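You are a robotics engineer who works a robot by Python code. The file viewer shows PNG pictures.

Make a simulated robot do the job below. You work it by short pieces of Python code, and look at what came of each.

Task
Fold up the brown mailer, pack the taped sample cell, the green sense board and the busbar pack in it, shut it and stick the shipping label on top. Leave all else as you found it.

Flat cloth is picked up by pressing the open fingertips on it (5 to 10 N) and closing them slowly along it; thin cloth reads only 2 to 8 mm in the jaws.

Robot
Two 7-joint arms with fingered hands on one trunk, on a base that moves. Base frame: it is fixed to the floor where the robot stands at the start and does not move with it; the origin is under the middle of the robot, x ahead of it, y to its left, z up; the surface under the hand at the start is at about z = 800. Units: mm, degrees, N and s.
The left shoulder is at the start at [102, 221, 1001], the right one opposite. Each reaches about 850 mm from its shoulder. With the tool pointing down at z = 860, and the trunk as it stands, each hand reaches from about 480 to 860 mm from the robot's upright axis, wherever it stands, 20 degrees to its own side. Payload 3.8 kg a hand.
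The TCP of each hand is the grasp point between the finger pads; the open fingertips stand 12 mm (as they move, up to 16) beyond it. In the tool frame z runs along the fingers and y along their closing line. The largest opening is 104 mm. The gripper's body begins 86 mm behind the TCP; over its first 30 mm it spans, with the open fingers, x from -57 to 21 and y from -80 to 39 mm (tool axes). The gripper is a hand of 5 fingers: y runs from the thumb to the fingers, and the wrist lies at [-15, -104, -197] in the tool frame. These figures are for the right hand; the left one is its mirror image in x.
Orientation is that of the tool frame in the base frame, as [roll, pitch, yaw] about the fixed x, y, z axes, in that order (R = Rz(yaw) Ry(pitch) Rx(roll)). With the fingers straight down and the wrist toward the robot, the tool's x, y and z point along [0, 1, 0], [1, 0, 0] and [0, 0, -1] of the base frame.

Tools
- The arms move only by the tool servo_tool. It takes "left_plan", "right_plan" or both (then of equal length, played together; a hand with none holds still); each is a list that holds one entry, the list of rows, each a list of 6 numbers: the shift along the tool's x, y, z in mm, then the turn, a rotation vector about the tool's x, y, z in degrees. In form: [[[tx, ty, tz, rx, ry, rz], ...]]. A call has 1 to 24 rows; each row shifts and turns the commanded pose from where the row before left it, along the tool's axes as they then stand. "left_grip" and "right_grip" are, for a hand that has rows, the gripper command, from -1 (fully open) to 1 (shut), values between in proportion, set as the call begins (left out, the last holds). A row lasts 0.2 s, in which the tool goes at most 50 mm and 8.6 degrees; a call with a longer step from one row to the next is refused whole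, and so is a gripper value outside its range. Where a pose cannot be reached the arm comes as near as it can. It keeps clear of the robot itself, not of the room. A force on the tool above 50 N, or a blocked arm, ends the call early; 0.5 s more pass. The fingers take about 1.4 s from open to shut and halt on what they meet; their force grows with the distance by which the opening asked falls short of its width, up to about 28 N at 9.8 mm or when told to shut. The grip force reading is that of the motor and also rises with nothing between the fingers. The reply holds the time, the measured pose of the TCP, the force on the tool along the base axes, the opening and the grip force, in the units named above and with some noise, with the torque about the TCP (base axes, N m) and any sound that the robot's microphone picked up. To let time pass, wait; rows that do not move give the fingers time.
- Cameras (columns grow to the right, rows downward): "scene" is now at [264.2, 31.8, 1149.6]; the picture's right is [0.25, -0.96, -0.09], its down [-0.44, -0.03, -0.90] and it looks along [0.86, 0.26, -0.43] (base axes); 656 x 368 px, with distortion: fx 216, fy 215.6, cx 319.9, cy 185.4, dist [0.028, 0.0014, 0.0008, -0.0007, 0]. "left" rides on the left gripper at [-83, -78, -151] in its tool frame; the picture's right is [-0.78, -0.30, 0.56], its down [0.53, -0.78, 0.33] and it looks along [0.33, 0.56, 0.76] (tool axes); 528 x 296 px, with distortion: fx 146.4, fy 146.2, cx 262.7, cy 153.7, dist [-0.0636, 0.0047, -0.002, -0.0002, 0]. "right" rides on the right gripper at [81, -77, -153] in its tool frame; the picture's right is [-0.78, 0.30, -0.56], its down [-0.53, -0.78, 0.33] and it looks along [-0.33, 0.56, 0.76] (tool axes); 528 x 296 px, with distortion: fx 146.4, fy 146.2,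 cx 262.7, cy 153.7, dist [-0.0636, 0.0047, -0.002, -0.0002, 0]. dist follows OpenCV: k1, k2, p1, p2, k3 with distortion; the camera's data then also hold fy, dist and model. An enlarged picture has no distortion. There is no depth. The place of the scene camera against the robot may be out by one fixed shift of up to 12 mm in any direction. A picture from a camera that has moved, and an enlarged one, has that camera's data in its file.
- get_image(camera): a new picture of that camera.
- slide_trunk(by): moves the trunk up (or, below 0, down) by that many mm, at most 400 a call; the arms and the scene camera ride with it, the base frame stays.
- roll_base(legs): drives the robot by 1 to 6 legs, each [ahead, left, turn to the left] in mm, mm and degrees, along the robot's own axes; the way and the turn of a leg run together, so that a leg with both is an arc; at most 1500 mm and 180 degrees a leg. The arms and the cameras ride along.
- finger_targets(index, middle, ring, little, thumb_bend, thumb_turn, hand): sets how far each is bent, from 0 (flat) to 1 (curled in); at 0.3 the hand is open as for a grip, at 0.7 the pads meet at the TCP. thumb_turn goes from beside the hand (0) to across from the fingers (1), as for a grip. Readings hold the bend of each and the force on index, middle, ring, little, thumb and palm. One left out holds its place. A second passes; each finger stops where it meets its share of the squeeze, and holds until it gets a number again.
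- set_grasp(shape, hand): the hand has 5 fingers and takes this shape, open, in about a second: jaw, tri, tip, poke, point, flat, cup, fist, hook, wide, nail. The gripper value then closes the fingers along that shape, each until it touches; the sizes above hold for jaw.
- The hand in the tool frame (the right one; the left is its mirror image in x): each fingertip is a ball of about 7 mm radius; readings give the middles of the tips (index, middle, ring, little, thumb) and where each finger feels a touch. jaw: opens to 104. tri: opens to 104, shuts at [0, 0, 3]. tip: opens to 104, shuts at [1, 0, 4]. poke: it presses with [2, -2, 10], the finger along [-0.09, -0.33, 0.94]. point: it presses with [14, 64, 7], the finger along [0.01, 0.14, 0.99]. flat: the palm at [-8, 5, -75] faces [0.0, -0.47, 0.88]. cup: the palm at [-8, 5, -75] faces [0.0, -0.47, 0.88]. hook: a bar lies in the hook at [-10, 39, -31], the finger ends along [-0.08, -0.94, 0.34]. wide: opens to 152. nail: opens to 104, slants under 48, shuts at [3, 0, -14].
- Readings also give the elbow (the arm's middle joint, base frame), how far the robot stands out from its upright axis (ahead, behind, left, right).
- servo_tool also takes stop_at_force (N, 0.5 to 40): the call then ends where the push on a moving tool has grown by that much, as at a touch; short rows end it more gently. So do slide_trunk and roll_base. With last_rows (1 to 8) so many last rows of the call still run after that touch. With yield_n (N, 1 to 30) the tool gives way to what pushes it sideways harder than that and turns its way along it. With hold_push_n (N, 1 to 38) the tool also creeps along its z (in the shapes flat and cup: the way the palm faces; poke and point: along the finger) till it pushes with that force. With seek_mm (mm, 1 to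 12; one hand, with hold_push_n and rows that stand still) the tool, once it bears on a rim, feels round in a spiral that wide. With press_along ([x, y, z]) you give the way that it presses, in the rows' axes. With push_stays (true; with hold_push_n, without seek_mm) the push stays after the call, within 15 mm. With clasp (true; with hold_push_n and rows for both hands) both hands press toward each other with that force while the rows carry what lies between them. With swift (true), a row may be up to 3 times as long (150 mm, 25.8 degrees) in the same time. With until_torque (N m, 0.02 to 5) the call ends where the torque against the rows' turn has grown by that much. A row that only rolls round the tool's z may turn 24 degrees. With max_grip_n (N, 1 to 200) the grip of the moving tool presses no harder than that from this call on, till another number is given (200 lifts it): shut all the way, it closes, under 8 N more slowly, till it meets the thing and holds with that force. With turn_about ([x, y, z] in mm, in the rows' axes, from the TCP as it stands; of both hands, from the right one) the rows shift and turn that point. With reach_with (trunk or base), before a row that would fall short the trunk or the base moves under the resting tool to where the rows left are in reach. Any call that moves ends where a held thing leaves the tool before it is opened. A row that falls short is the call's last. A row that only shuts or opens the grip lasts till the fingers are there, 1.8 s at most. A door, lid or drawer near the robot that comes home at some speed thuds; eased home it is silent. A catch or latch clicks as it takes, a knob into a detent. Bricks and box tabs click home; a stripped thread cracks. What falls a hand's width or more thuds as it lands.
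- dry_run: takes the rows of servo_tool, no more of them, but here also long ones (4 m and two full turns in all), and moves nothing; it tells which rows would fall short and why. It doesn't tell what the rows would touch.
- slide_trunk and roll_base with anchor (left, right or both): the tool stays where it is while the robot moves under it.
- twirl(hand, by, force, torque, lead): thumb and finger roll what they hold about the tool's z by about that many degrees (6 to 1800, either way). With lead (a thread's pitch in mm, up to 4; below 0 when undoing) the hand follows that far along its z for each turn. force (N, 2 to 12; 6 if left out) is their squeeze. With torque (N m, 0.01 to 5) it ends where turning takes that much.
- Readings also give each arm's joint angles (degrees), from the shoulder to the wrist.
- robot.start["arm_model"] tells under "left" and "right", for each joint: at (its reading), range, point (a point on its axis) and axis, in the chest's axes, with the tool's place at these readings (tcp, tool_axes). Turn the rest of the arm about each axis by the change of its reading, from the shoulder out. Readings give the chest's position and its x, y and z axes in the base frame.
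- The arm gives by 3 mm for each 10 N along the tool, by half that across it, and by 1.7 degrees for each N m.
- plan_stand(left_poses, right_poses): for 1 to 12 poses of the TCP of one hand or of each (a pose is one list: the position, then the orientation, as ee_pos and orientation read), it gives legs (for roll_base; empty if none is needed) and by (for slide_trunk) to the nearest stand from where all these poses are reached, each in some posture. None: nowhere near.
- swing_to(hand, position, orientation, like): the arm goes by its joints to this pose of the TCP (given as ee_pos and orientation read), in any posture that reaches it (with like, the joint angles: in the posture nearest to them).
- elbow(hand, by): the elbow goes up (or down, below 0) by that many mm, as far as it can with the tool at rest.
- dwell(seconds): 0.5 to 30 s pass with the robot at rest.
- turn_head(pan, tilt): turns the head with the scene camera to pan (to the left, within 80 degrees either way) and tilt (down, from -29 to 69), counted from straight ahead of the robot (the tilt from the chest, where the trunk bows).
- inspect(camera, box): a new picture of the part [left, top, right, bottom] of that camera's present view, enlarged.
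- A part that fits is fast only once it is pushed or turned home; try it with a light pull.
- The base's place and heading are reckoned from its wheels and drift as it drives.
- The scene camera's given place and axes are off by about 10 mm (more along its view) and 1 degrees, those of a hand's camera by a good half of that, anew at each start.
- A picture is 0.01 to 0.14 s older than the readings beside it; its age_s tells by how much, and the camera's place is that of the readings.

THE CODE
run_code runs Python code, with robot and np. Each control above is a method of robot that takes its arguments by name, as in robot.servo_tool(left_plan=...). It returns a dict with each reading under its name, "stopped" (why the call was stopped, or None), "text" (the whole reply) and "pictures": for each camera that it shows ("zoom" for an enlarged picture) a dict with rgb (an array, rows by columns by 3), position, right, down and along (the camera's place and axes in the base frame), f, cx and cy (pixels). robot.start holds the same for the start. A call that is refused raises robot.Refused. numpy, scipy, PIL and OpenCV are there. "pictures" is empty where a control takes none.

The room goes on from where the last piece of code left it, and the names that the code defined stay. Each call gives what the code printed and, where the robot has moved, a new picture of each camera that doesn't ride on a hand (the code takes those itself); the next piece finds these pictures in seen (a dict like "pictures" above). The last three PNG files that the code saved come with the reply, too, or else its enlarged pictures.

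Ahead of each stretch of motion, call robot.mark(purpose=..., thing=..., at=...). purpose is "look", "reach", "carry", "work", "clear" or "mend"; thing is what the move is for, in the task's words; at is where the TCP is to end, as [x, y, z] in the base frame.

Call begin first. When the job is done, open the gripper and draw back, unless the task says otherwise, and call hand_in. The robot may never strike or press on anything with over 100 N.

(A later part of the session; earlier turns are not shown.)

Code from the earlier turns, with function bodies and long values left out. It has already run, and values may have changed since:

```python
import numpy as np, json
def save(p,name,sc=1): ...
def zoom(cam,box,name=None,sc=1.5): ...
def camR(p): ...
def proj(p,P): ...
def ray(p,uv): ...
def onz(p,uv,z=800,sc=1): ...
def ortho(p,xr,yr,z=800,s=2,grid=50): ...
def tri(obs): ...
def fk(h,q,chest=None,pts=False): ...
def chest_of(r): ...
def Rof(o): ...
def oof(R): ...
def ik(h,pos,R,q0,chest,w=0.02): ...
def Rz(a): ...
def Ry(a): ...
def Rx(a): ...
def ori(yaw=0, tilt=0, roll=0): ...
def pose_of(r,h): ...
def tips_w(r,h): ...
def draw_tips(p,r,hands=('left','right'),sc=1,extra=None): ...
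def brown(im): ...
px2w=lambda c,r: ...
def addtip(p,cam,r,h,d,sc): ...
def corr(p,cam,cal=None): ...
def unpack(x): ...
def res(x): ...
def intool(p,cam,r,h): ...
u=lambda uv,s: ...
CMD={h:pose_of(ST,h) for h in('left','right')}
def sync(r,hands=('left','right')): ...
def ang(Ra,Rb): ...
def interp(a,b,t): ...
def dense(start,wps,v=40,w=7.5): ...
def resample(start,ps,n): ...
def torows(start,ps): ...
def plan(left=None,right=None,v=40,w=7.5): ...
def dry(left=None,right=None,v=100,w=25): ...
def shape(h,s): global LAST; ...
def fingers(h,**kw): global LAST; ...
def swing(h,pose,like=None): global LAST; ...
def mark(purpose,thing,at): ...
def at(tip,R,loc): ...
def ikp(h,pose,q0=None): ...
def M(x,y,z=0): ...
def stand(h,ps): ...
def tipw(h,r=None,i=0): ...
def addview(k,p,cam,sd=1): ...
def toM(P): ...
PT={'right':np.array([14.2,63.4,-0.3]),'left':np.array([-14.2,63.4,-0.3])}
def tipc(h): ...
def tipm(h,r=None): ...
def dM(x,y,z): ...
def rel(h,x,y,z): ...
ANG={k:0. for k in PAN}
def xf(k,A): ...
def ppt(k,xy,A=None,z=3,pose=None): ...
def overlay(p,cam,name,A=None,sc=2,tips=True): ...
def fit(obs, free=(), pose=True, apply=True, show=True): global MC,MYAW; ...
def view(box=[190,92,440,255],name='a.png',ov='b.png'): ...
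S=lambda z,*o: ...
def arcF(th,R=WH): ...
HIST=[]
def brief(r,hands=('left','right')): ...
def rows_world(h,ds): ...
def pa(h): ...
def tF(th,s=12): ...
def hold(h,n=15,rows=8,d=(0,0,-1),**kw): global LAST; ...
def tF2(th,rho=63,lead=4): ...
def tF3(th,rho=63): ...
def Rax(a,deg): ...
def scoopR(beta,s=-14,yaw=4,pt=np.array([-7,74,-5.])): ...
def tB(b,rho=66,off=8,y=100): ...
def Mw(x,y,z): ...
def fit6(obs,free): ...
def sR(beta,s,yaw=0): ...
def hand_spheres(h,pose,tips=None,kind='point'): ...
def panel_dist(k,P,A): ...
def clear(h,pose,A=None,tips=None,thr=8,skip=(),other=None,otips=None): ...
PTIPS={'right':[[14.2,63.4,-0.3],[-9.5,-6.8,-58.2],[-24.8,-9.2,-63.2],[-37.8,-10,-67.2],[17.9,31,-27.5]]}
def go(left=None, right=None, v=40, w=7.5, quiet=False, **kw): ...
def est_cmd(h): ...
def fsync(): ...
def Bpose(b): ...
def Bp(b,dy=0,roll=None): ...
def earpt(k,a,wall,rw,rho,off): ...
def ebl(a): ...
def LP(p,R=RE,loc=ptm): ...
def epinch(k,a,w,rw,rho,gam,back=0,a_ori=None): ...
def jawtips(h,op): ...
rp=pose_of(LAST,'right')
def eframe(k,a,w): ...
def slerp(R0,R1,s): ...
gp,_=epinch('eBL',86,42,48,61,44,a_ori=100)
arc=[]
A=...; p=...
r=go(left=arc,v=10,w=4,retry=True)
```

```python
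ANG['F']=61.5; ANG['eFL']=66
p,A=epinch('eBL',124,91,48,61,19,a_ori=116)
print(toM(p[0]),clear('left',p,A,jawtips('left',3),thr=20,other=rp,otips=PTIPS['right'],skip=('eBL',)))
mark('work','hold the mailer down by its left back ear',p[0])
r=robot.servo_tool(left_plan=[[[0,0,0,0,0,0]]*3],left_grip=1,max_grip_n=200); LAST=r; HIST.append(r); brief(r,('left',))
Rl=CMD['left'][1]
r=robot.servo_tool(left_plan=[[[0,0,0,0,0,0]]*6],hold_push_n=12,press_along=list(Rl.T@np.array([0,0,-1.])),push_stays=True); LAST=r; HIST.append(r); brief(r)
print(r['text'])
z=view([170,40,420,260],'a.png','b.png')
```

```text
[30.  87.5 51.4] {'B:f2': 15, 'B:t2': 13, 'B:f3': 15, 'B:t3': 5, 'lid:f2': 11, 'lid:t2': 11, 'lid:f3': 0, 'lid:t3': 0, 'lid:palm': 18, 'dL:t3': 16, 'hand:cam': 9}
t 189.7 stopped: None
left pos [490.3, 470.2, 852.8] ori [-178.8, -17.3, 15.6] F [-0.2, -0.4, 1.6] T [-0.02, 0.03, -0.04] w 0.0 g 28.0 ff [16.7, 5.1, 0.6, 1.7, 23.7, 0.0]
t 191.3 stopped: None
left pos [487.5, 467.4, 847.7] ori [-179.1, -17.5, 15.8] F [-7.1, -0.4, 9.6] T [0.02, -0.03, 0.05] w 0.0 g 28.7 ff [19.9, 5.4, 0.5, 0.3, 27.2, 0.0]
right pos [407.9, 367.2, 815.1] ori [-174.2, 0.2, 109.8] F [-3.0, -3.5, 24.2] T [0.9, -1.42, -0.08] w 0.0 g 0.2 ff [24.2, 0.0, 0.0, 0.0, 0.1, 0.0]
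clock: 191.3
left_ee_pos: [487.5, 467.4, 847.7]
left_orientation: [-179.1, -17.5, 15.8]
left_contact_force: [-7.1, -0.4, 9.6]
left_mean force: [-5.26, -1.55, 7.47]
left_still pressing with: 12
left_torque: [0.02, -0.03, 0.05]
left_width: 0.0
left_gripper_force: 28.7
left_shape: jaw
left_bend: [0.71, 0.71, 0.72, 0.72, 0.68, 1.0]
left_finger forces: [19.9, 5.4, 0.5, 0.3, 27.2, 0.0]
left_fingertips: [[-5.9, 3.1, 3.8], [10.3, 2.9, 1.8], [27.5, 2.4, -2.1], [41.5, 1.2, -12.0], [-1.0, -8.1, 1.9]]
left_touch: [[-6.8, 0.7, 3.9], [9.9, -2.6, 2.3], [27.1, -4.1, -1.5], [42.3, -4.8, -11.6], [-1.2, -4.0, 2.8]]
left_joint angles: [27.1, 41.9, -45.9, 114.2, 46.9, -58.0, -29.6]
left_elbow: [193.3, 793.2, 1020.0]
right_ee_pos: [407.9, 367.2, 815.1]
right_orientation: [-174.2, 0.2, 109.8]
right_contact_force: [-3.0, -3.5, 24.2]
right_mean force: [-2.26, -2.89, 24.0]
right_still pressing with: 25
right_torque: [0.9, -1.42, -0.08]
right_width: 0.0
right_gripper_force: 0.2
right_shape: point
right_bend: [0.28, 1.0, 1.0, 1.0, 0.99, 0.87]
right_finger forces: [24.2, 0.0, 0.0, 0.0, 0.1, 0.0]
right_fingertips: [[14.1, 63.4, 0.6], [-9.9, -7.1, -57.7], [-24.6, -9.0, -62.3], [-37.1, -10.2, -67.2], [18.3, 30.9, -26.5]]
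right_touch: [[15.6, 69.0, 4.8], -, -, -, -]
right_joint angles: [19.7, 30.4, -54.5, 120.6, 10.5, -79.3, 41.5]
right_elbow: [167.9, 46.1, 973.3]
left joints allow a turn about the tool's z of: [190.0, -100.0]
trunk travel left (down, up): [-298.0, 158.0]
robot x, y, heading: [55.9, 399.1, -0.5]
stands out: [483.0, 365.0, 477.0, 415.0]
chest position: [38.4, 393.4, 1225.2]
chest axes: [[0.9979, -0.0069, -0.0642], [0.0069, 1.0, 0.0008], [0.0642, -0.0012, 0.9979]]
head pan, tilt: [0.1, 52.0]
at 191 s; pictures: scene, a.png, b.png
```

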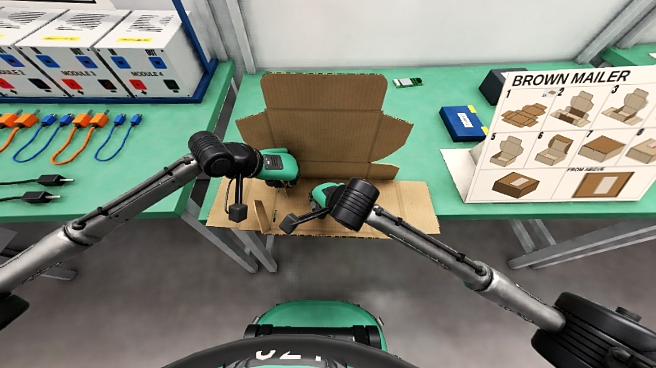

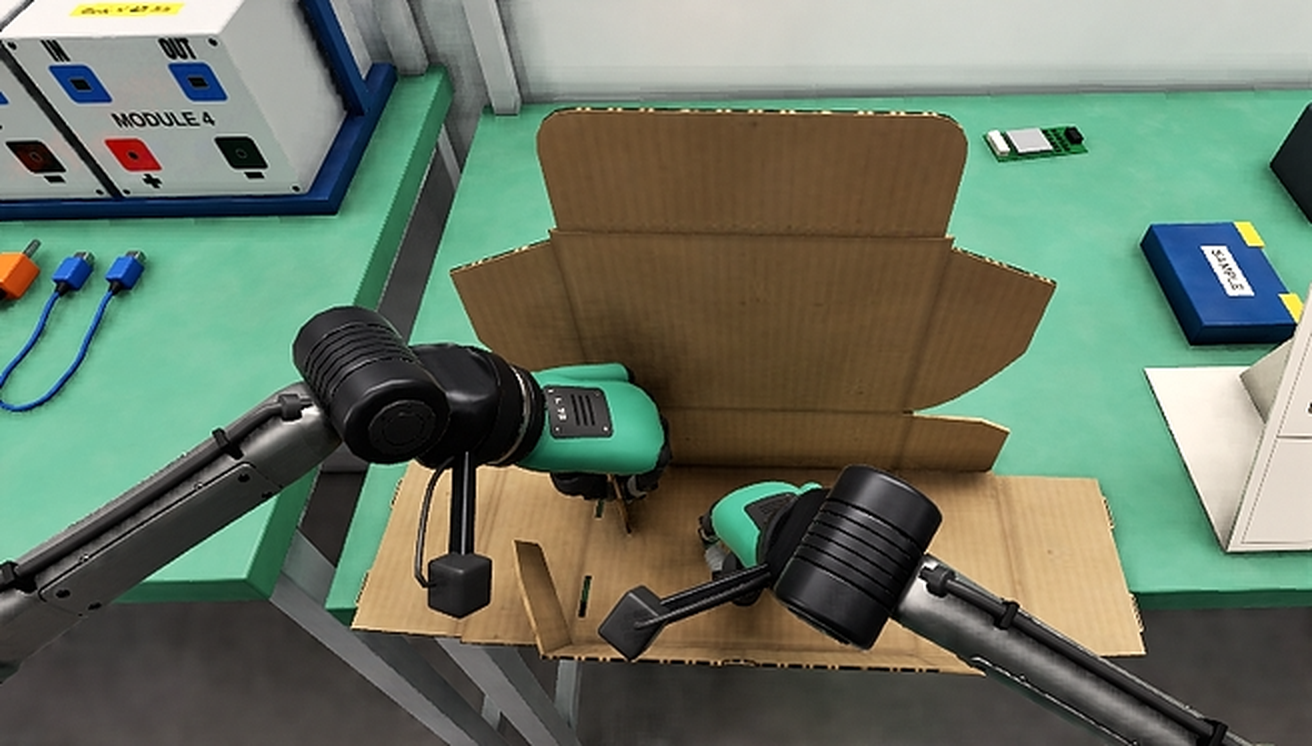

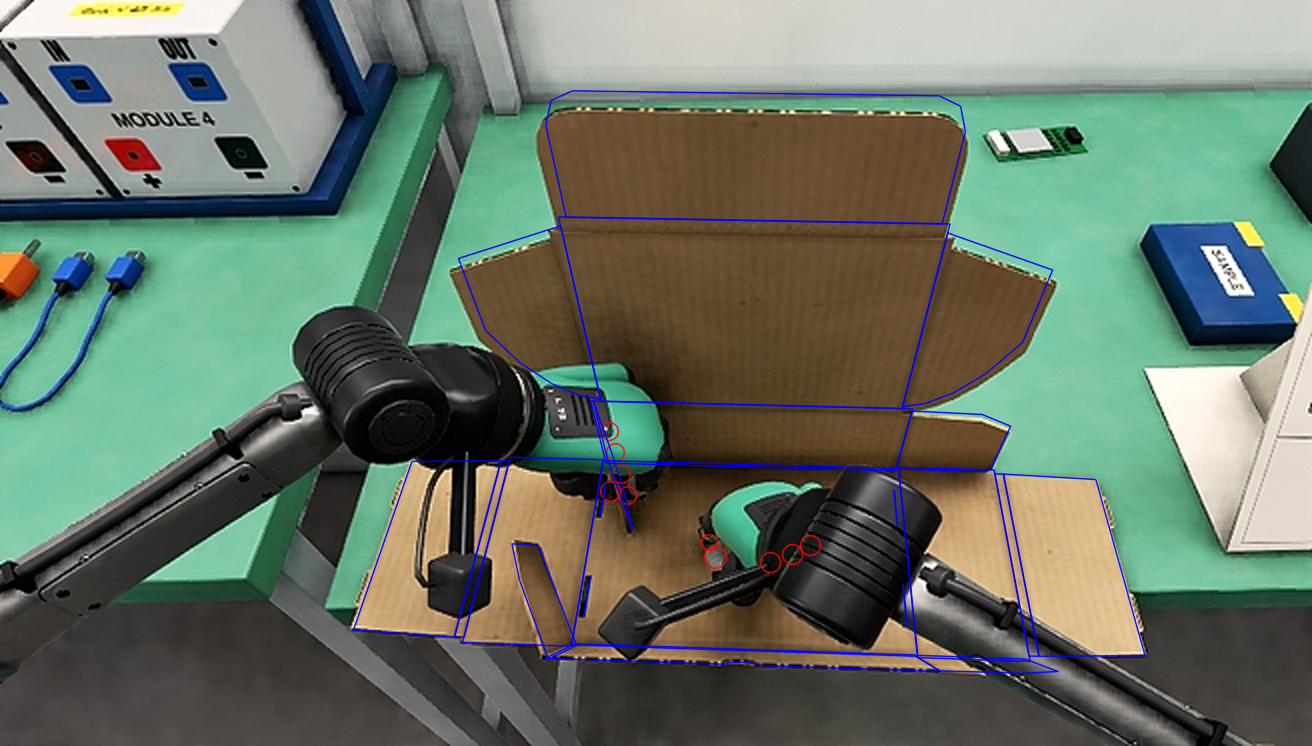

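```python
rows=rows_world('left',[dM(-0.1,-1.7,0)]*6)
print(np.round(rows,2))
rows=np.array(rows,float).reshape(-1,6)
rv=Rl.T@np.array([0,0,0.8]); rows[:,3:]=rv
r=robot.servo_tool(left_plan=[rows.tolist()+[[0]*6]*3],hold_push_n=13,press_along=list(Rl.T@np.array([0,0,-1.])),push_stays=True); LAST=r; HIST.append(r); brief(r)
print(r.get('left_mean force'), r['left_fingertips'], toM(np.array(r['left_ee_pos'])))
z=view([220,130,360,230],'a.png','b.png')
```

```text
[[[-0.6  1.6 -0.2  0.   0.   0. ]
  [-0.6  1.6 -0.2  0.   0.   0. ]
  [-0.6  1.6 -0.2  0.   0.   0. ]
  [-0.6  1.6 -0.2  0.   0.   0. ]
  [-0.6  1.6 -0.2  0.   0.   0. ]
  [-0.6  1.6 -0.2  0.   0.   0. ]]]
t 193.5 stopped: None
left pos [489.1, 462.1, 846.6] ori [-178.8, -17.8, 20.8] F [-4.8, 3.9, 13.7] T [0.03, -0.11, 0.09] w 0.0 g 27.8 ff [20.3, 3.1, 0.0, 0.0, 29.1, 0.0]
right pos [407.6, 367.0, 814.0] ori [-174.3, 0.2, 109.7] F [-1.9, -2.8, 24.7] T [0.91, -1.44, -0.16] w 96.0 g 0.1 ff [25.0, 0.0, 0.0, 0.0, 0.1, 0.1]
[-4.29, 3.96, 13.13] [[-5.9, 3.1, 3.8], [11.3, 2.5, 2.9], [27.5, 2.4, -2.1], [41.6, 0.0, -11.6], [0.5, -8.6, 1.9]] [26.9 90.5 47.6]
at 194 s; pictures: scene, a.png, b.png
```

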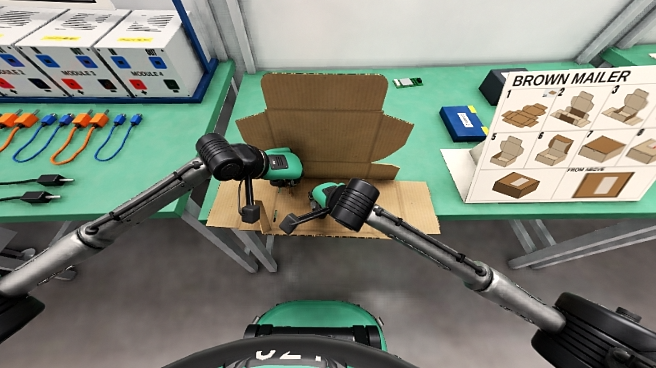

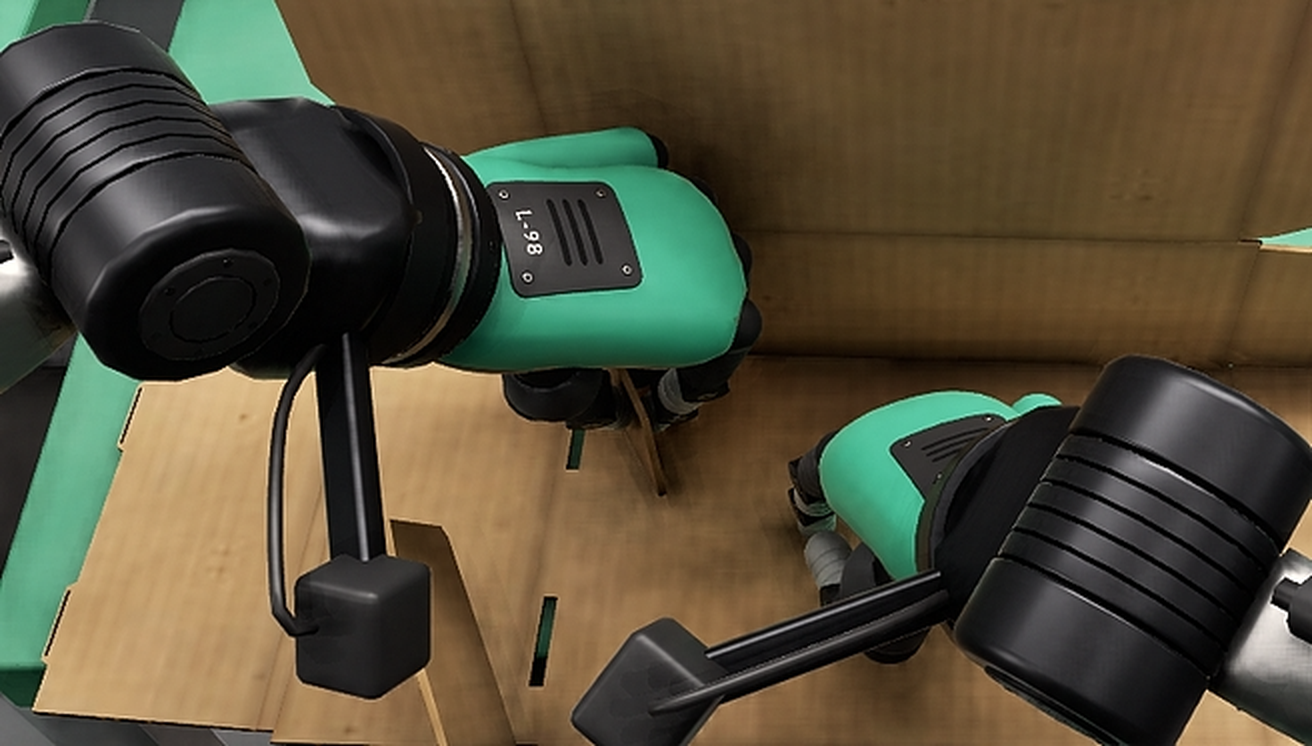

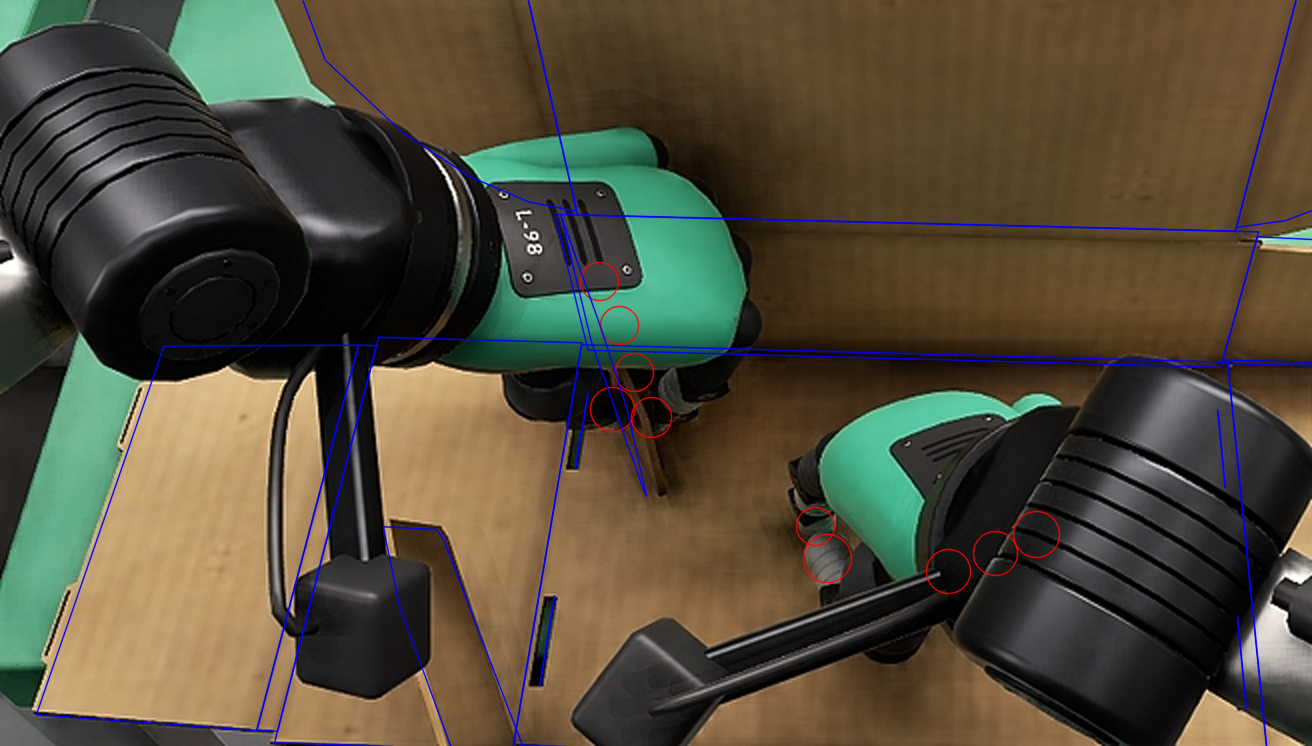

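```python
import scipy.ndimage as ndi
def edge_off(p,P0,P1,n=15,span=5):
    # signed offset (px, down +) of strongest cardboard->other edge near the projected segment
    im=p['rgb'].astype(float); f=im[...,0]-im[...,2]-0.5*np.abs(im[...,1]-0.75*im[...,0])
    offs=[]
    for s in np.linspace(0,1,n):
        uv=np.ravel(proj(p,P0*(1-s)+P1*s)); t=np.arange(-span,span+.01,.1)
        v=ndi.map_coordinates(f,[uv[1]+t,uv[0]+0*t],order=1); g=np.abs(np.gradient(ndi.gaussian_filter1d(v,4)))
        offs.append(t[np.argmax(g)])
    return np.median(offs)
for r_ in HIST[-32:]:
    if 'scene' not in r_.get('pictures',{}): print(r_['clock'],'nopic'); continue
    p=corr(r_['pictures']['scene'],'scene')
    A=dict(ANG);A['F']=62
    P0=np.ravel(ppt('F',(-159.6,-15),A,z=0));P1=np.ravel(ppt('F',(-159.6,-80),A,z=0))
    A['B']=45;A['lid']=0
    Q0=np.ravel(ppt('dR',(232,-181),A));Q1=np.ravel(ppt('lid',(161,-114),A))
    print(r_['clock'],round(edge_off(p,P0,P1),2), r_['left_ee_pos'])
A=dict(ANG)
for a in (58,62,66,70):
    A['F']=a; print(a,proj(p,np.ravel(ppt('F',(-159.6,-45),A,z=0))))
```

```text
105.4 nopic
108.6 nopic
115.0 nopic
117.6 nopic
120.5 nopic
124.6 nopic
127.3 nopic
129.4 nopic
130.9 nopic
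133.5 nopic
135.3 nopic
139.8 nopic
141.9 nopic
144.1 nopic
145.2 nopic
148.1 nopic
150.6 nopic
153.5 nopic
157.3 nopic
160.7 nopic
161.8 nopic
165.4 nopic
170.7 nopic
174.6 nopic
176.9 nopic
180.6 nopic
182.6 nopic
185.7 nopic
188.8 nopic
189.7 nopic
191.3 nopic
193.5 nopic
Traceback (most recent call last):
  File "code94", line 22, in <module>
    A['F']=a; print(a,proj(p,np.ravel(ppt('F',(-159.6,-45),A,z=0))))
                      ~~~~^^^^^^^^^^^^^^^^^^^^^^^^^^^^^^^^^^^^^^^^^
  File "code6", line 9, in proj
    Q=(P.reshape(-1,3)-p['position'])@camR(p).T
                       ~^^^^^^^^^^^^
TypeError: tuple indices must be integers or slices, not str
at 194 s; pictures: none, as the robot has not moved
```

```python
ANG.update(B=92,eBL=118,lid=0,F=61.5,eFL=66)
def stand_dist(P,r):
    # instruction stand as a convex prism: y<7, behind the leaning board, below its top, x<650
    P=np.atleast_2d(P); nb=np.array([-266,0,150.]);nb/=np.linalg.norm(nb)
    d=np.c_[P[:,1]-7,(P-np.array([457,0,799]))@nb,P[:,2]-1065,P[:,0]-650,-435-P[:,1]]
    dd=np.where(d.max(1)<0,d.max(1),np.linalg.norm(np.maximum(d,0),axis=1))
    return (dd-r).min()
hs=hand_spheres('right',rp,PTIPS['right']); print(type(hs),len(hs),[type(a) for a in hs][:3]); 
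try: print(hs[0][:2],hs[1][:2],hs[2][:2])
except Exception as e: print(e)
print(est_cmd('right'),CMD['right'])
```

```text
<class 'tuple'> 3 [<class 'numpy.ndarray'>, <class 'numpy.ndarray'>, <class 'list'>]
[[441.2 388.5 891.1]
 [445.1 390.6 876.8]] [11.  10.5] ['f0', 'f0']
None (array([408. , 367.6, 801.6]), array([[-0.3,  0.9, -0.1],
       [ 0.9,  0.3, -0.1],
       [-0. , -0.2, -1. ]]))
at 194 s; pictures: none, as the robot has not moved
```

```python
lp=pose_of(LAST,'left'); ltips=LAST['left_fingertips']
def chk(h,p,A,tips,thr=12,skip=(),oth=True):
    o='left' if h=='right' else 'right'
    c=clear(h,p,A,tips,thr=thr,skip=skip,other=pose_of(LAST,o) if oth else None,otips=LAST[o+'_fingertips'])
    P,rad,nm=hand_spheres(h,p,tips); s=stand_dist(P,rad)
    if s<40: c['STAND']=round(s)
    return c
ptr=PT['right']
def RPt(P,yaw,tilt,roll=0,loc=None): return at(np.array(P,float),ori(yaw,tilt,roll),ptr if loc is None else loc)
rp0=CMD['right']
pa=[(rp0[0]+[0,0,38],rp0[1]),RPt(M(10,-60,105),32,5),RPt(M(35,-190,95),48,18),RPt(M(80,-232,62),55,25),RPt(M(101,-212,48),55,25),RPt(earpt('eBR',-5,92,47,64,9),55,25)]
for p in pa: print(toM(p[0]+p[1]@ptr),chk('right',p,ANG,PTIPS['right']))
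sb=[]
for a in (12,30,50,70,90,110,124,134):
    A=dict(ANG);A['eBR']=a
    p=RPt(earpt('eBR',a,92,47,62 if a<60 else 58,7.5),55+a*0.2,25); sb.append(p); print(a,toM(p[0]+p[1]@ptr),chk('right',p,A,PTIPS['right']))
A1=dict(ANG);A1['eBR']=68
pb=[RPt(M(8,-120,52),82,25),RPt(M(-10,-180,60),85,27),RPt(M(-50,-222,58),88,30),RPt(M(-115,-224,48),88,30),RPt(earpt('eFR',-6,61,50,64,10),88,30)]
for p in pb: print(toM(p[0]+p[1]@ptr),chk('right',p,A1,PTIPS['right']))
sf=[]
for a,wl in ((15,64),(35,67),(55,68),(75,67),(95,65),(115,63),(130,61)):
    A=dict(A1);A['eFR']=a;A['F']=wl
    p=RPt(earpt('eFR',a,wl,50,58,7.5),88,30); sf.append(p); print(a,toM(p[0]+p[1]@ptr),chk('right',p,A,PTIPS['right']))
print(dry(right=pa+sb)['text'][:300])
for p in (sb[-1],pb[3],sf[-1]): ikp('right',p)
```

```text
[ 2.  29.7 31. ] {}
[ 10. -60. 105.] {}
[  35. -190.   95.] {}
[  80. -232.   62.] {'STAND': 5}
[ 101. -212.   48.] {'STAND': -4}
[  95.2 -185.    49. ] {'eBR:f0': 8, 'eBR:t0': -2, 'eBR:thtip': 11, 'STAND': 15}
12 [  75.1 -184.2   48.3] {'eBR:f0': 9, 'eBR:t0': -6, 'STAND': 24}
30 [  56.2 -179.4   47.6] {'eBR:t0': -1, 'STAND': 32}
50 [  38.  -167.6   47. ] {'eBR:t0': -1, 'STAND': 40}
70 [  28.8 -148.9   46.7] {'eBR:t0': -1}
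90 [  22.7 -129.5   46.4] {'eBR:t0': -1}
110 [  23.6 -109.2   46.5] {'eBR:t0': -1, 'STAND': 35}
124 [ 28.4 -95.8  46.6] {'eBR:t0': -1, 'dR:f2': 7, 'dR:f3': 7, 'dR:palm': 0, 'STAND': 25}
134 [ 33.8 -87.1  46.8] {'eBR:t0': -1, 'dR:f2': -2, 'dR:f3': 0, 'dR:palm': -11, 'STAND': 20}
[   8. -120.   52.] {'eBR:f0': 8, 'eBR:t0': 3, 'eBR:thtip': 3, 'STAND': 31}
[ -10. -180.   60.] {'STAND': 28}
[ -50. -222.   58.] {}
[-115. -224.   48.] {}
[-121.1 -184.6   37.2] {'eFR:f0': 10, 'eFR:t0': 1}
15 [ -97.2 -180.    49.8] {'eFR:f0': 8, 'eFR:t0': -4}
35 [ -76.9 -173.8   58.1] {'eFR:t0': -1}
55 [ -61.  -161.4   64. ] {'eFR:t0': -1}
75 [ -52.1 -144.3   68.7] {'eFR:t0': -1}
95 [ -50.5 -124.4   71.5] {'eFR:t0': -1}
115 [ -55.3 -104.3   71.4] {'eFR:t0': -1}
130 [-63.5 -90.5  69.1] {'eFR:t0': -1}
every row is in reach
right fingertips at the last pose, as now bent (base frame): [[487.0, 280.0, 843.0], [498.0, 190.0, 865.0], [513.0, 184.0, 870.0], [524.0, 179.0, 873.0], [477.0, 241.0, 854.0]]
every row is in reach
right fingertips at the last pose, as now bent (base frame): [[487.0, 280.0, 843.0], [498.0, 190.0, 865.0], [513.0, 184.0, 870.0], [524.0, 179.0, 873.0], [477.0, 241.0, 854.0]]
right [496. 226. 819.] q [ 15.  22.  -2.  82.  84. -85. -84.] err 0.0 0.0 elb [156.  65. 963.] wr [485.  47. 953.]
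right [348.  98. 815.] q [  -5.   23.   25.   89.   90. -110.  -98.] err 0.0 0.0 elb [ 60.  49. 958.] wr [357. -92. 934.]
right [405. 229. 836.] q [ -0.  20.   6.  98.  88. -93. -85.] err 0.0 0.0 elb [ 85.  69. 949.] wr [413.  40. 955.]
at 194 s; pictures: scene
```

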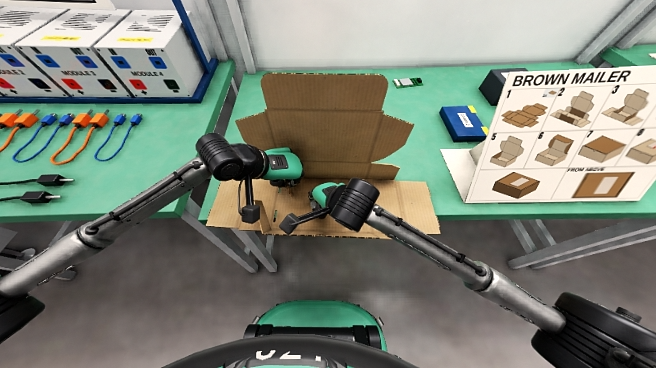

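```python
am=robot.start['arm_model']['right']
try: print([j['range'] for j in am['joints']])
except Exception as e: print(am)
import io,contextlib
def qik(h,p,q0=None):
    b=io.StringIO()
    with contextlib.redirect_stdout(b): q=ikp(h,p,q0)
    s=b.getvalue(); err=[float(x) for x in s.split('err')[1].split('elb')[0].split()]
    return q,err
def minc(c,ign):
    v=[d-(15 if k=='STAND' else 0) for k,d in c.items() if k not in ign]; return min(v+[25])
res=[]
for yaw in (10,25,40,55):
  for tilt in (0,15,30,45):
    for roll in (-45,-30,-15,0,15,30,45):
        m=25
        for a,off,rho in ((0,22,90),(0,14,64),(30,7.5,62),(90,7.5,58),(134,7.5,58)):
            A=dict(ANG);A['eBR']=a
            p=RPt(earpt('eBR',a,92,47,rho,off),yaw,tilt,roll)
            m=min(m,minc(chk('right',p,A,PTIPS['right'],thr=25),('eBR:t0',)))
            if m<3: break
        if m>=3: res.append((m,yaw,tilt,roll))
for m,yaw,tilt,roll in sorted(res,reverse=True)[:14]:
    print(m,yaw,tilt,roll,qik('right',RPt(earpt('eBR',0,92,47,64,14),yaw,tilt,roll)),qik('right',RPt(earpt('eBR',134,92,47,58,8),yaw,tilt,roll)))
```

```text
{'at': [113.04, 47.39, -44.05, 105.12, -107.19, 114.24, -134.86], 'range': [[-66.0, 170.0], [-23.0, 147.0], [-147.0, 147.0], [2.0, 144.0], [-164.0, 164.0], [-115.0, 115.0], [-172.0, 172.0]], 'point': [[39.6, -152.1, 0.2], [39.6, -221.1, 0.2], [94.1, -285.6, 23.4], [227.1, -422.1, 103.1], [248.5, -371.6, 197.3], [253.0, -227.5, 367.5], [298.6, -227.5, 336.6]], 'axis': [[0.0, -1.0, 0.0], [0.3916, 0.0, -0.9201], [0.6229, -0.736, 0.2651], [-0.759, -0.4866, 0.4326], [0.0204, 0.6464, 0.7628], [-0.3974, 0.7053, -0.587], [0.8281, 0.0001, -0.5605]], 'slides': [False, False, False, False, False, False, False], 'tcp': [415.7, -212.5, 214.7], 'tool_axes': [[-0.0002, 1.0, 0.0], [0.946,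 0.0001, 0.3241], [0.3241, 0.0001, -0.946]]}
10 40 0 0 (array([ 12.1,  54.7, -19.6, 106.2,  65.5, -56.4, -19.2]), [0.0, 0.0]) (array([ 19.6,  60.2, -41.3, 122. ,  48.3, -51.1,   9.3]), [0.0, 0.0])
10 25 0 15 (array([  4.8,  45.8,  -8.4, 105.5,  65.2, -61.2,  -7.5]), [0.0, 0.0]) (array([ 11.7,  59.7, -35.2, 121.8,  51.1, -47.2,  24.4]), [0.0, 0.0])
10 25 0 0 (array([ 17.8,  65.5, -35.1, 114.5,  51. , -47.4,  15.4]), [0.0, 0.0]) (array([ 15.8,  57.1, -41.7, 127.7,  29.8, -58.8,  32.9]), [0.0, 0.0])
10 10 0 30 (array([ -3.2,  36.1,   1.2, 106.7,  64.9, -60.1,   2.7]), [0.0, 0.0]) (array([  3.6,  61.3, -32.9, 122.5,  47.5, -35.5,  44.5]), [0.0, 0.0])
10 10 0 15 (array([  8.2,  63.6, -26.6, 114.7,  52.9, -44.1,  30.5]), [0.0, 0.0]) (array([  5.5,  54.8, -33.4, 128. ,  29.2, -54.4,  48.3]), [0.0, 0.0])
9 55 15 -45 (array([  3.7,  69.6, -40.2, 116.1, -33.9, -22.3,  46.6]), [0.0, 0.0]) (array([ 11.2,  63. , -58.4, 126.6, -36.8, -41.5,  41.1]), [0.0, 0.0])
9 55 0 -15 (array([ 18.1,  62.5, -30.7, 107.8,  66.1, -46.4, -33.2]), [0.0, 0.0]) (array([ 25.9,  63. , -49.3, 123.1,  43.1, -47.1,  -3.8]), [0.0, 0.0])
9 40 15 0 (array([ -3.6,  41. ,  -1.6, 104.9,  71.2, -49.3, -40.5]), [0.0, 0.0]) (array([ 22.6,  70.2, -56.4, 121.1,  32.1, -21.3,  26. ]), [0.0, 0.0])
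9 25 15 15 (array([ -6.5,  35.2,   2.6, 105.1,  70.4, -50.8, -27.5]), [0.0, 0.0]) (array([ 13.1,  68.6, -49. , 121. ,  28.1, -19.3,  43.9]), [0.0, 0.0])
8 55 30 -30 (array([ -7.5,  59.7, -22.4, 103.7,  -2. ,   7. ,  22.8]), [0.0, 0.0]) (array([-17.3,  48. , -21.7, 117.5, -16.9,  -5.9,  23. ]), [0.0, 0.0])
8 55 15 -15 (array([ -2.8,  41. ,  -1.7, 104.1,  73.3, -48.2, -60.1]), [0.0, 0.0]) (array([ 29.7,  71.5, -63.8, 120.6,  27.7, -18.3,  14.4]), [0.0, 0.0])
8 40 30 -15 (array([ -8.1,  61.3, -23. , 107.6,   1.9,  -1. ,  34. ]), [0.0, 0.0]) (array([-16.7,  49. , -23.6, 120.5, -14.9, -14.2,  35.4]), [0.0, 0.0])
8 25 30 0 (array([-10.6,  59. , -20.7, 109.3,   7.1,  -4.9,  41.1]), [0.0, 0.0]) (array([-19.4,  44.5, -21.3, 121.5,  -9.8, -17.1,  40.7]), [0.0, 0.0])
8 25 15 0 (array([ 17.7,  74.2, -48. , 114.9,  26.6, -20.2,  40.5]), [0.0, 0.0]) (array([  5.2,  62.2, -42.4, 127.8,   5.8, -37.7,  49. ]), [0.0, 0.0])
at 194 s; pictures: none, as the robot has not moved
```

```python
res=[]
A1=dict(ANG);A1['eBR']=68
for yaw in (25,40,55,70):
  for tilt in (0,10,20,30):
        m=25
        for a,wl,off,rho in ((0,61,22,90),(0,61,14,64),(35,67,7.5,58),(90,65,7.5,58),(130,61,7.5,58)):
            A=dict(A1);A['eFR']=a;A['F']=wl
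            p=RPt(earpt('eFR',a,wl,50,rho,off),yaw,tilt)
            m=min(m,minc(chk('right',p,A,PTIPS['right'],thr=25),('eFR:t0',)))
        res.append((m,yaw,tilt))
print(sorted(res,reverse=True)[:8])
pa=[(rp0[0]+[0,0,38],rp0[1]),RPt(M(10,-50,100),24,0),RPt(M(35,-180,100),32,5),RPt(M(85,-228,70),35,8),RPt(M(108,-212,50),35,8),RPt(earpt('eBR',0,92,47,64,17),35,8)]
for p in pa: print(toM(p[0]+p[1]@ptr),chk('right',p,ANG,PTIPS['right']))
sb=[RPt(earpt('eBR',a,92,47,62 if a<60 else 58,7.5),35,8) for a in (12,30,50,70,90,110,124,134)]
mark('reach','right back ear of the mailer',pa[-1][0])
r=go(right=pa[:4],v=40,retry=True)
print(r['left_contact_force'],r['left_ee_pos'])
```

```text
[(15, 70, 30), (14, 55, 10), (13, 70, 20), (13, 70, 10), (13, 55, 20), (13, 55, 0), (12, 70, 0), (11, 55, 30)]
[ 2.  29.7 31. ] {}
[ 10. -50. 100.] {}
[  35. -180.  100.] {}
[  85. -228.   70.] {}
[ 108. -212.   50.] {}
[  97.6 -186.    49.1] {'eBR:f0': 10, 'eBR:t0': 0, 'eBR:thtip': 8}
t 196.2 stopped: None
right pos [490.8, 90.2, 858.7] ori [172.6, -0.5, 125.0] F [-1.0, 0.2, 0.1] T [0.01, -0.01, 0.02] w 0.0 g 0.1 ff [0.1, 0.0, 0.0, 0.0, 0.1, 0.0]
  lag right [-1.9 -3.9 -1.2] 0.8 q [4.6, 77.7, -25.4, 110.5, 82.2, -28.9, -17.7] elb [108.5, -110.6, 1150.1] tip [  83.4 -232.    68.3] [14.1, 63.4, 0.6] touch None
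  other left [-1.4, 1.5, 12.8] [49.4 22.3 46.2]
[-1.4, 1.5, 12.8] [491.5, 460.9, 846.3]
at 196 s; pictures: scene
```

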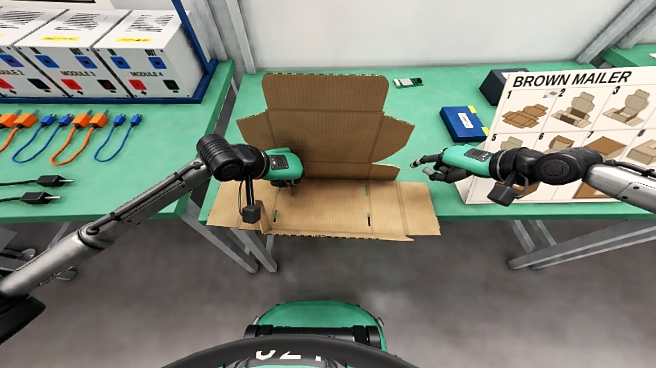

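```python
sync(LAST,('right',))
z=view([190,110,460,262],'a.png','b.png')
```

```text
at 196 s; pictures: a.png, b.png
```

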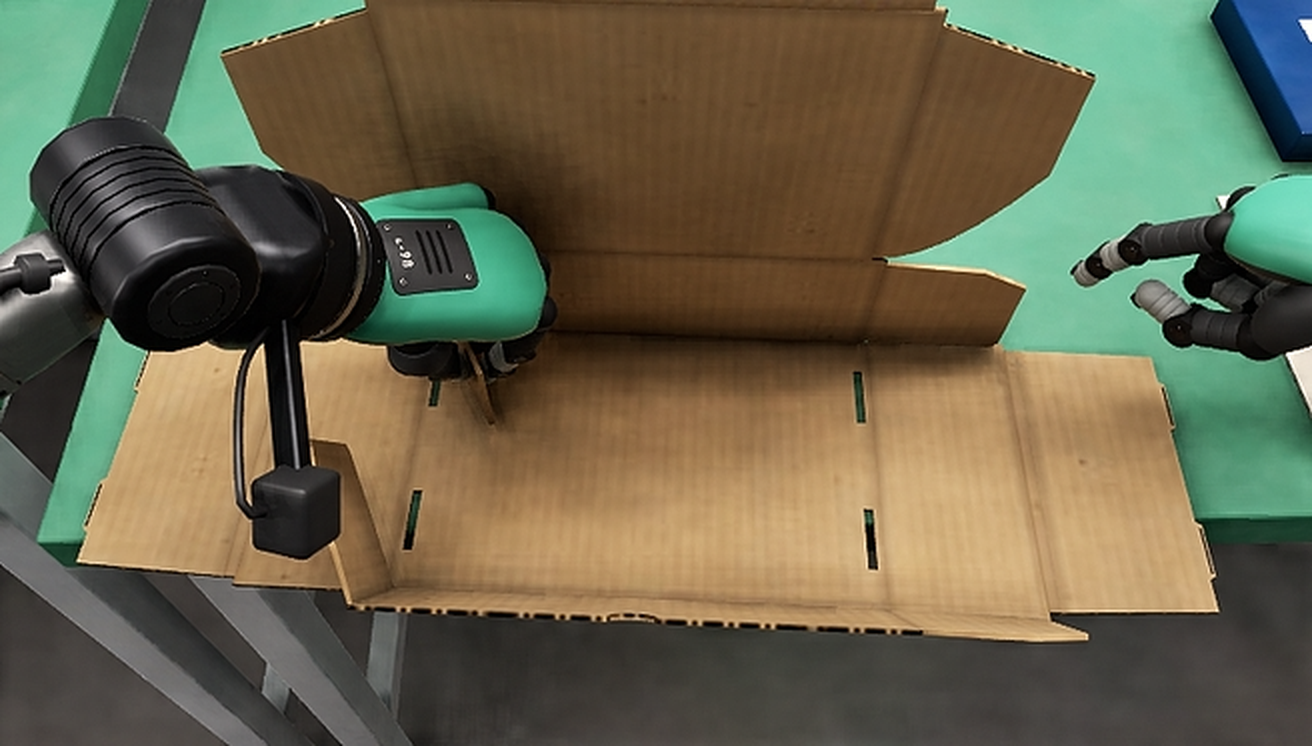

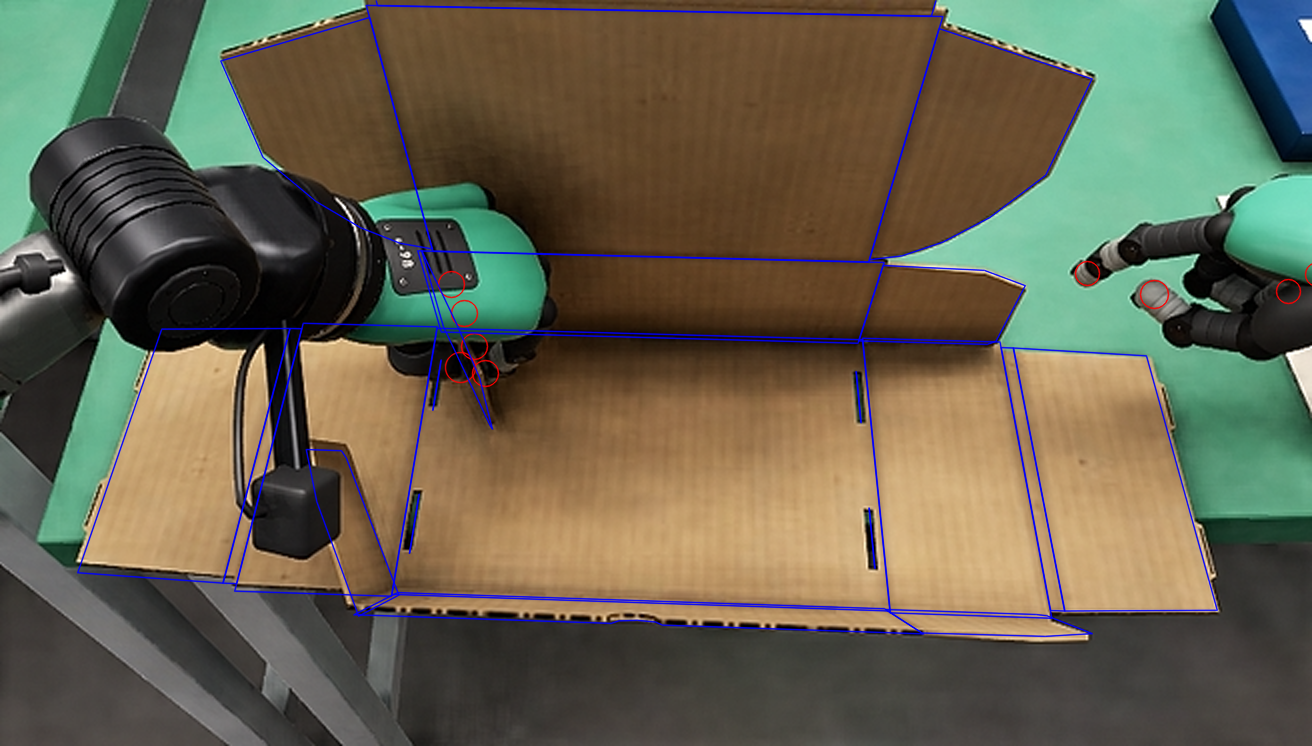

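```python
fit(S(z,('IL',(-76.3,286.5),(79,563)),('IR',(-76.3,-286.5),(1218,609)),('IR',(76.3,-286.5),(1150,358)),('AR',(83.3,-204),(1004,349)),('AL',(-83.3,204),(234,585)),('eBR',(142.6,-200),(1025,288)),('dR',(287.6,-183),(1094,77)),('dL',(287.6,183),(222,55)),('eFR',(-142.6,-200),(1088,633))),free=('B','F'))
pa=[RPt(M(108,-212,50),35,8),RPt(earpt('eBR',0,91,47,66,18),35,8)]
sb=[RPt(earpt('eBR',a,91,47,62 if a<60 else 58,8),35,8) for a in (12,30,50,70,90,110,124,134)]
mark('work','right back ear of the mailer',sb[-1][0])
r=go(right=pa+sb,v=20,retry=True)
ANG['eBR']=134
z=view([190,110,460,262],'a.png','b.png')
```

```text
pose [460.1 372.4  -2.6] {'B': np.float64(91.8), 'F': np.float64(62.5)} res [-0.2  0.8 -0.9  2.7 -0.9  0.2 -1.4 -3.6  0.2 -0.4  1.1 -0.9 -0.   0.9  1.3 -0.2  0.9 -0. ]
t 200.8 stopped: None
right pos [445.5, 236.2, 836.9] ori [172.0, 0.3, 125.0] F [-0.8, -0.6, 0.4] T [0.0, -0.01, 0.07] w 0.0 g 0.0 ff [0.9, 0.0, 0.1, 0.0, 0.0, 0.0]
  lag right [-1.5  0.3 -0.6] 0.3 q [1.8, 57.1, -29.3, 125.5, 35.7, -43.3, 13.8] elb [100.8, -65.1, 1054.5] tip [ 32.6 -87.2  46.9] [14.7, 65.5, -1.2] touch [[12.7, 70.5, 4.2], None, None, None, None]
  other left [1.5, 5.4, 13.3] [50.3 25.5 46.3]
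at 201 s; pictures: scene, a.png, b.png
```

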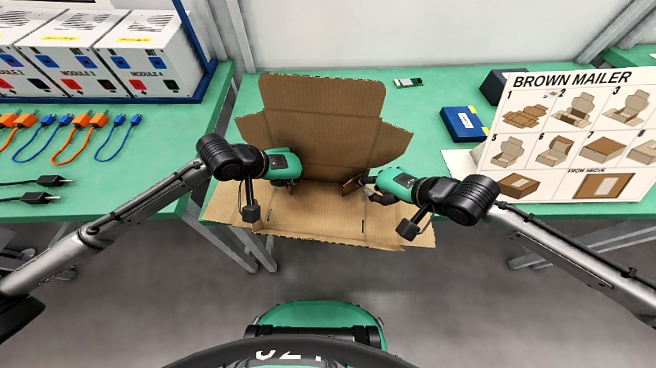

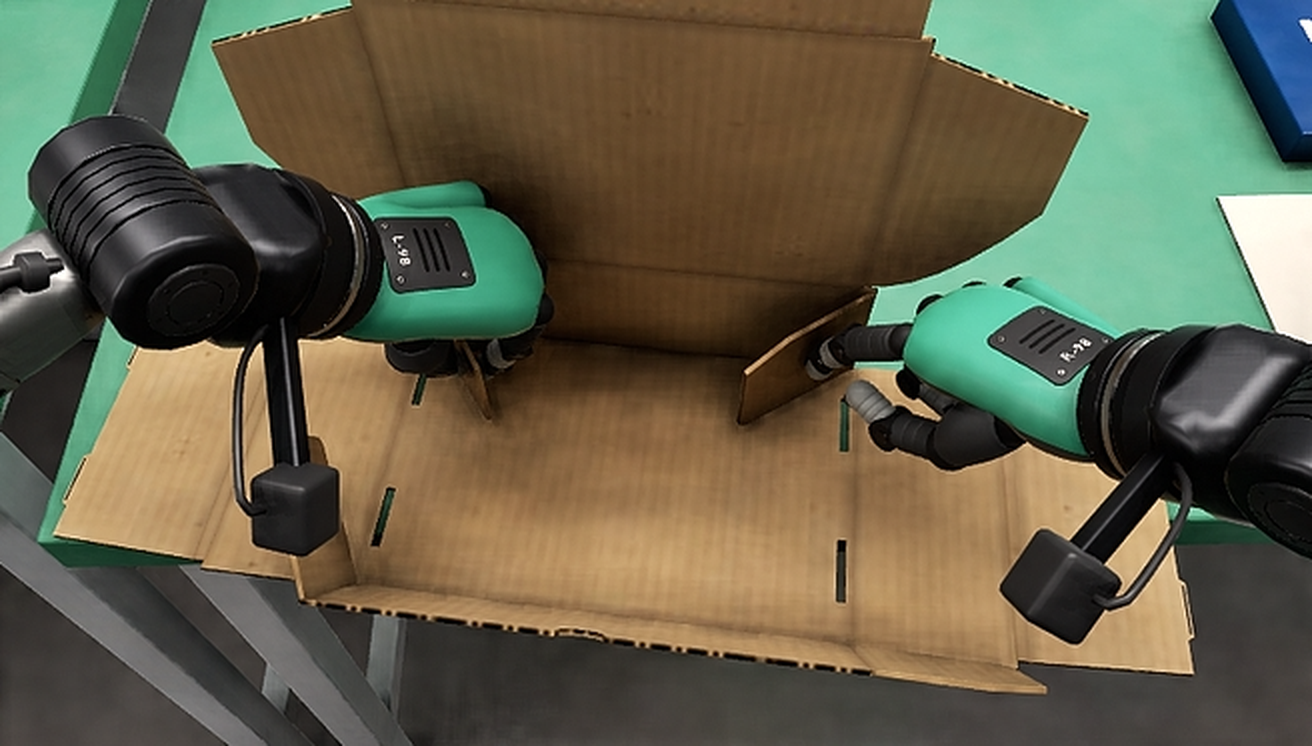

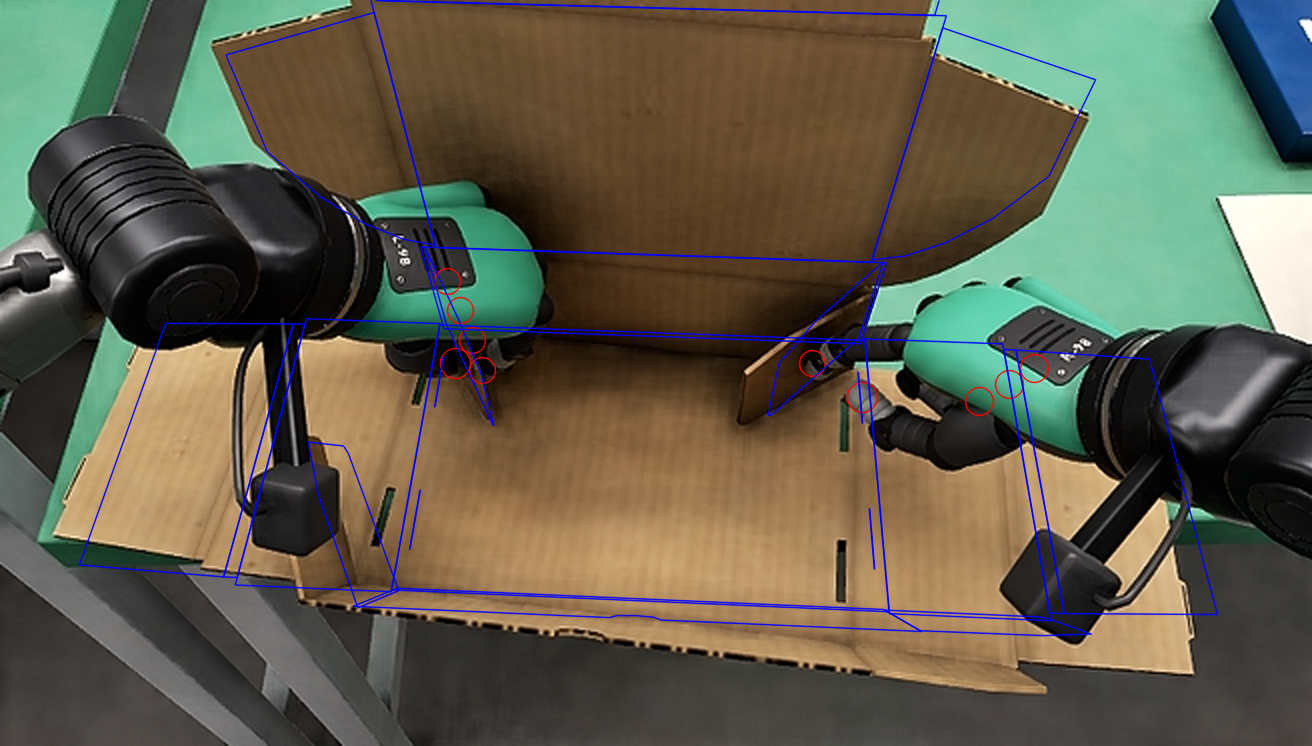

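```python
fit(S(z,('IL',(-76.3,286.5),(55,535)),('IR',(-76.3,-286.5),(1193,672)),('AL',(-83.3,204),(203,567)),('dR',(287.6,-183),(1088,117)),('dL',(287.6,183),(213,43)),('eFR',(-142.6,-200),(1046,686)),('base',(-60,-119),(841,601)),('base',(26,-119),(844,451)),('base',(-60,119),(375,546)),('eBR',(88.3,-200),(741,423))),free=('B','F','eBR'))
A1=dict(ANG);A1['eBR']=68
pb=[RPt(M(12,-118,52),38,8),RPt(M(-8,-178,62),46,10),RPt(M(-50,-222,62),54,12),RPt(M(-115,-224,50),58,14),RPt(earpt('eFR',-6,62,52,65,11),58,14)]
for p in pb: print(toM(p[0]+p[1]@ptr),chk('right',p,A1,PTIPS['right']))
sf=[RPt(earpt('eFR',a,wl,52,61,7.5),58,14) for a,wl in ((15,65),(35,68),(55,69),(72,68))]
d=dry(right=pb+sf)
if 'every row' in d['text']:
    mark('reach','right front ear of the mailer',pb[-1][0])
    r=go(right=pb,v=40,retry=True,quiet=True)
    mark('work','right front ear of the mailer',sf[-1][0])
    r=go(right=sf,v=22,retry=True)
    ANG.update(eBR=68,eFR=72,F=68)
    z=view([190,110,460,262],'a.png','b.png')
```

```text
pose [452.7 385.6  -7.2] {'B': np.float64(91.7), 'F': np.float64(62.0), 'eBR': np.float64(140.1)} res [-0.1  0.5 -0.8  0.9 -0.1  0.  -0.3 -0.   1.   0.3  1.3  0.1 -0.2 -0.7 -0.1 -0.6  0.9 -0.8 -1.1  0.7]
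[  12. -118.   52.] {}
[  -8. -178.   62.] {}
[ -50. -222.   62.] {}
[-115. -224.   50.] {}
[-122.4 -185.5   39.1] {'eFR:t0': 5}
every row is in reach
right fingertips at the last pose, as now bent (base frame): [[385.0, 243.0, 868.0], [361.0, 163.0, 907.0], [372.0, 152.0, 912.0], [381.0, 144.0, 916.0], [360.0, 215.0, 886.0]]
t 205.4 stopped: None
right pos [363.4, 184.6, 852.1] ori [166.5, 0.4, 148.0] F [-0.4, -1.6, 0.6] T [0.03, 0.02, 0.0] w 0.1 g 0.0 ff [1.0, 0.1, 0.0, 0.0, 0.0, 0.0]
  lag right [-0.5 -0.8 -1.8] 0.6 q [-36.0, 106.5, -9.9, 128.8, 45.9, 7.5, 15.2] elb [154.5, -106.7, 1264.4] tip [ -50.6 -148.7   68.1] [14.1, 62.7, 0.4] touch [[10.3, 69.0, 4.3], None, None, None, None]
  other left [1.2, 6.2, 12.7] [58.3 16.4 44.1]
at 206 s; pictures: scene, a.png, b.png
```

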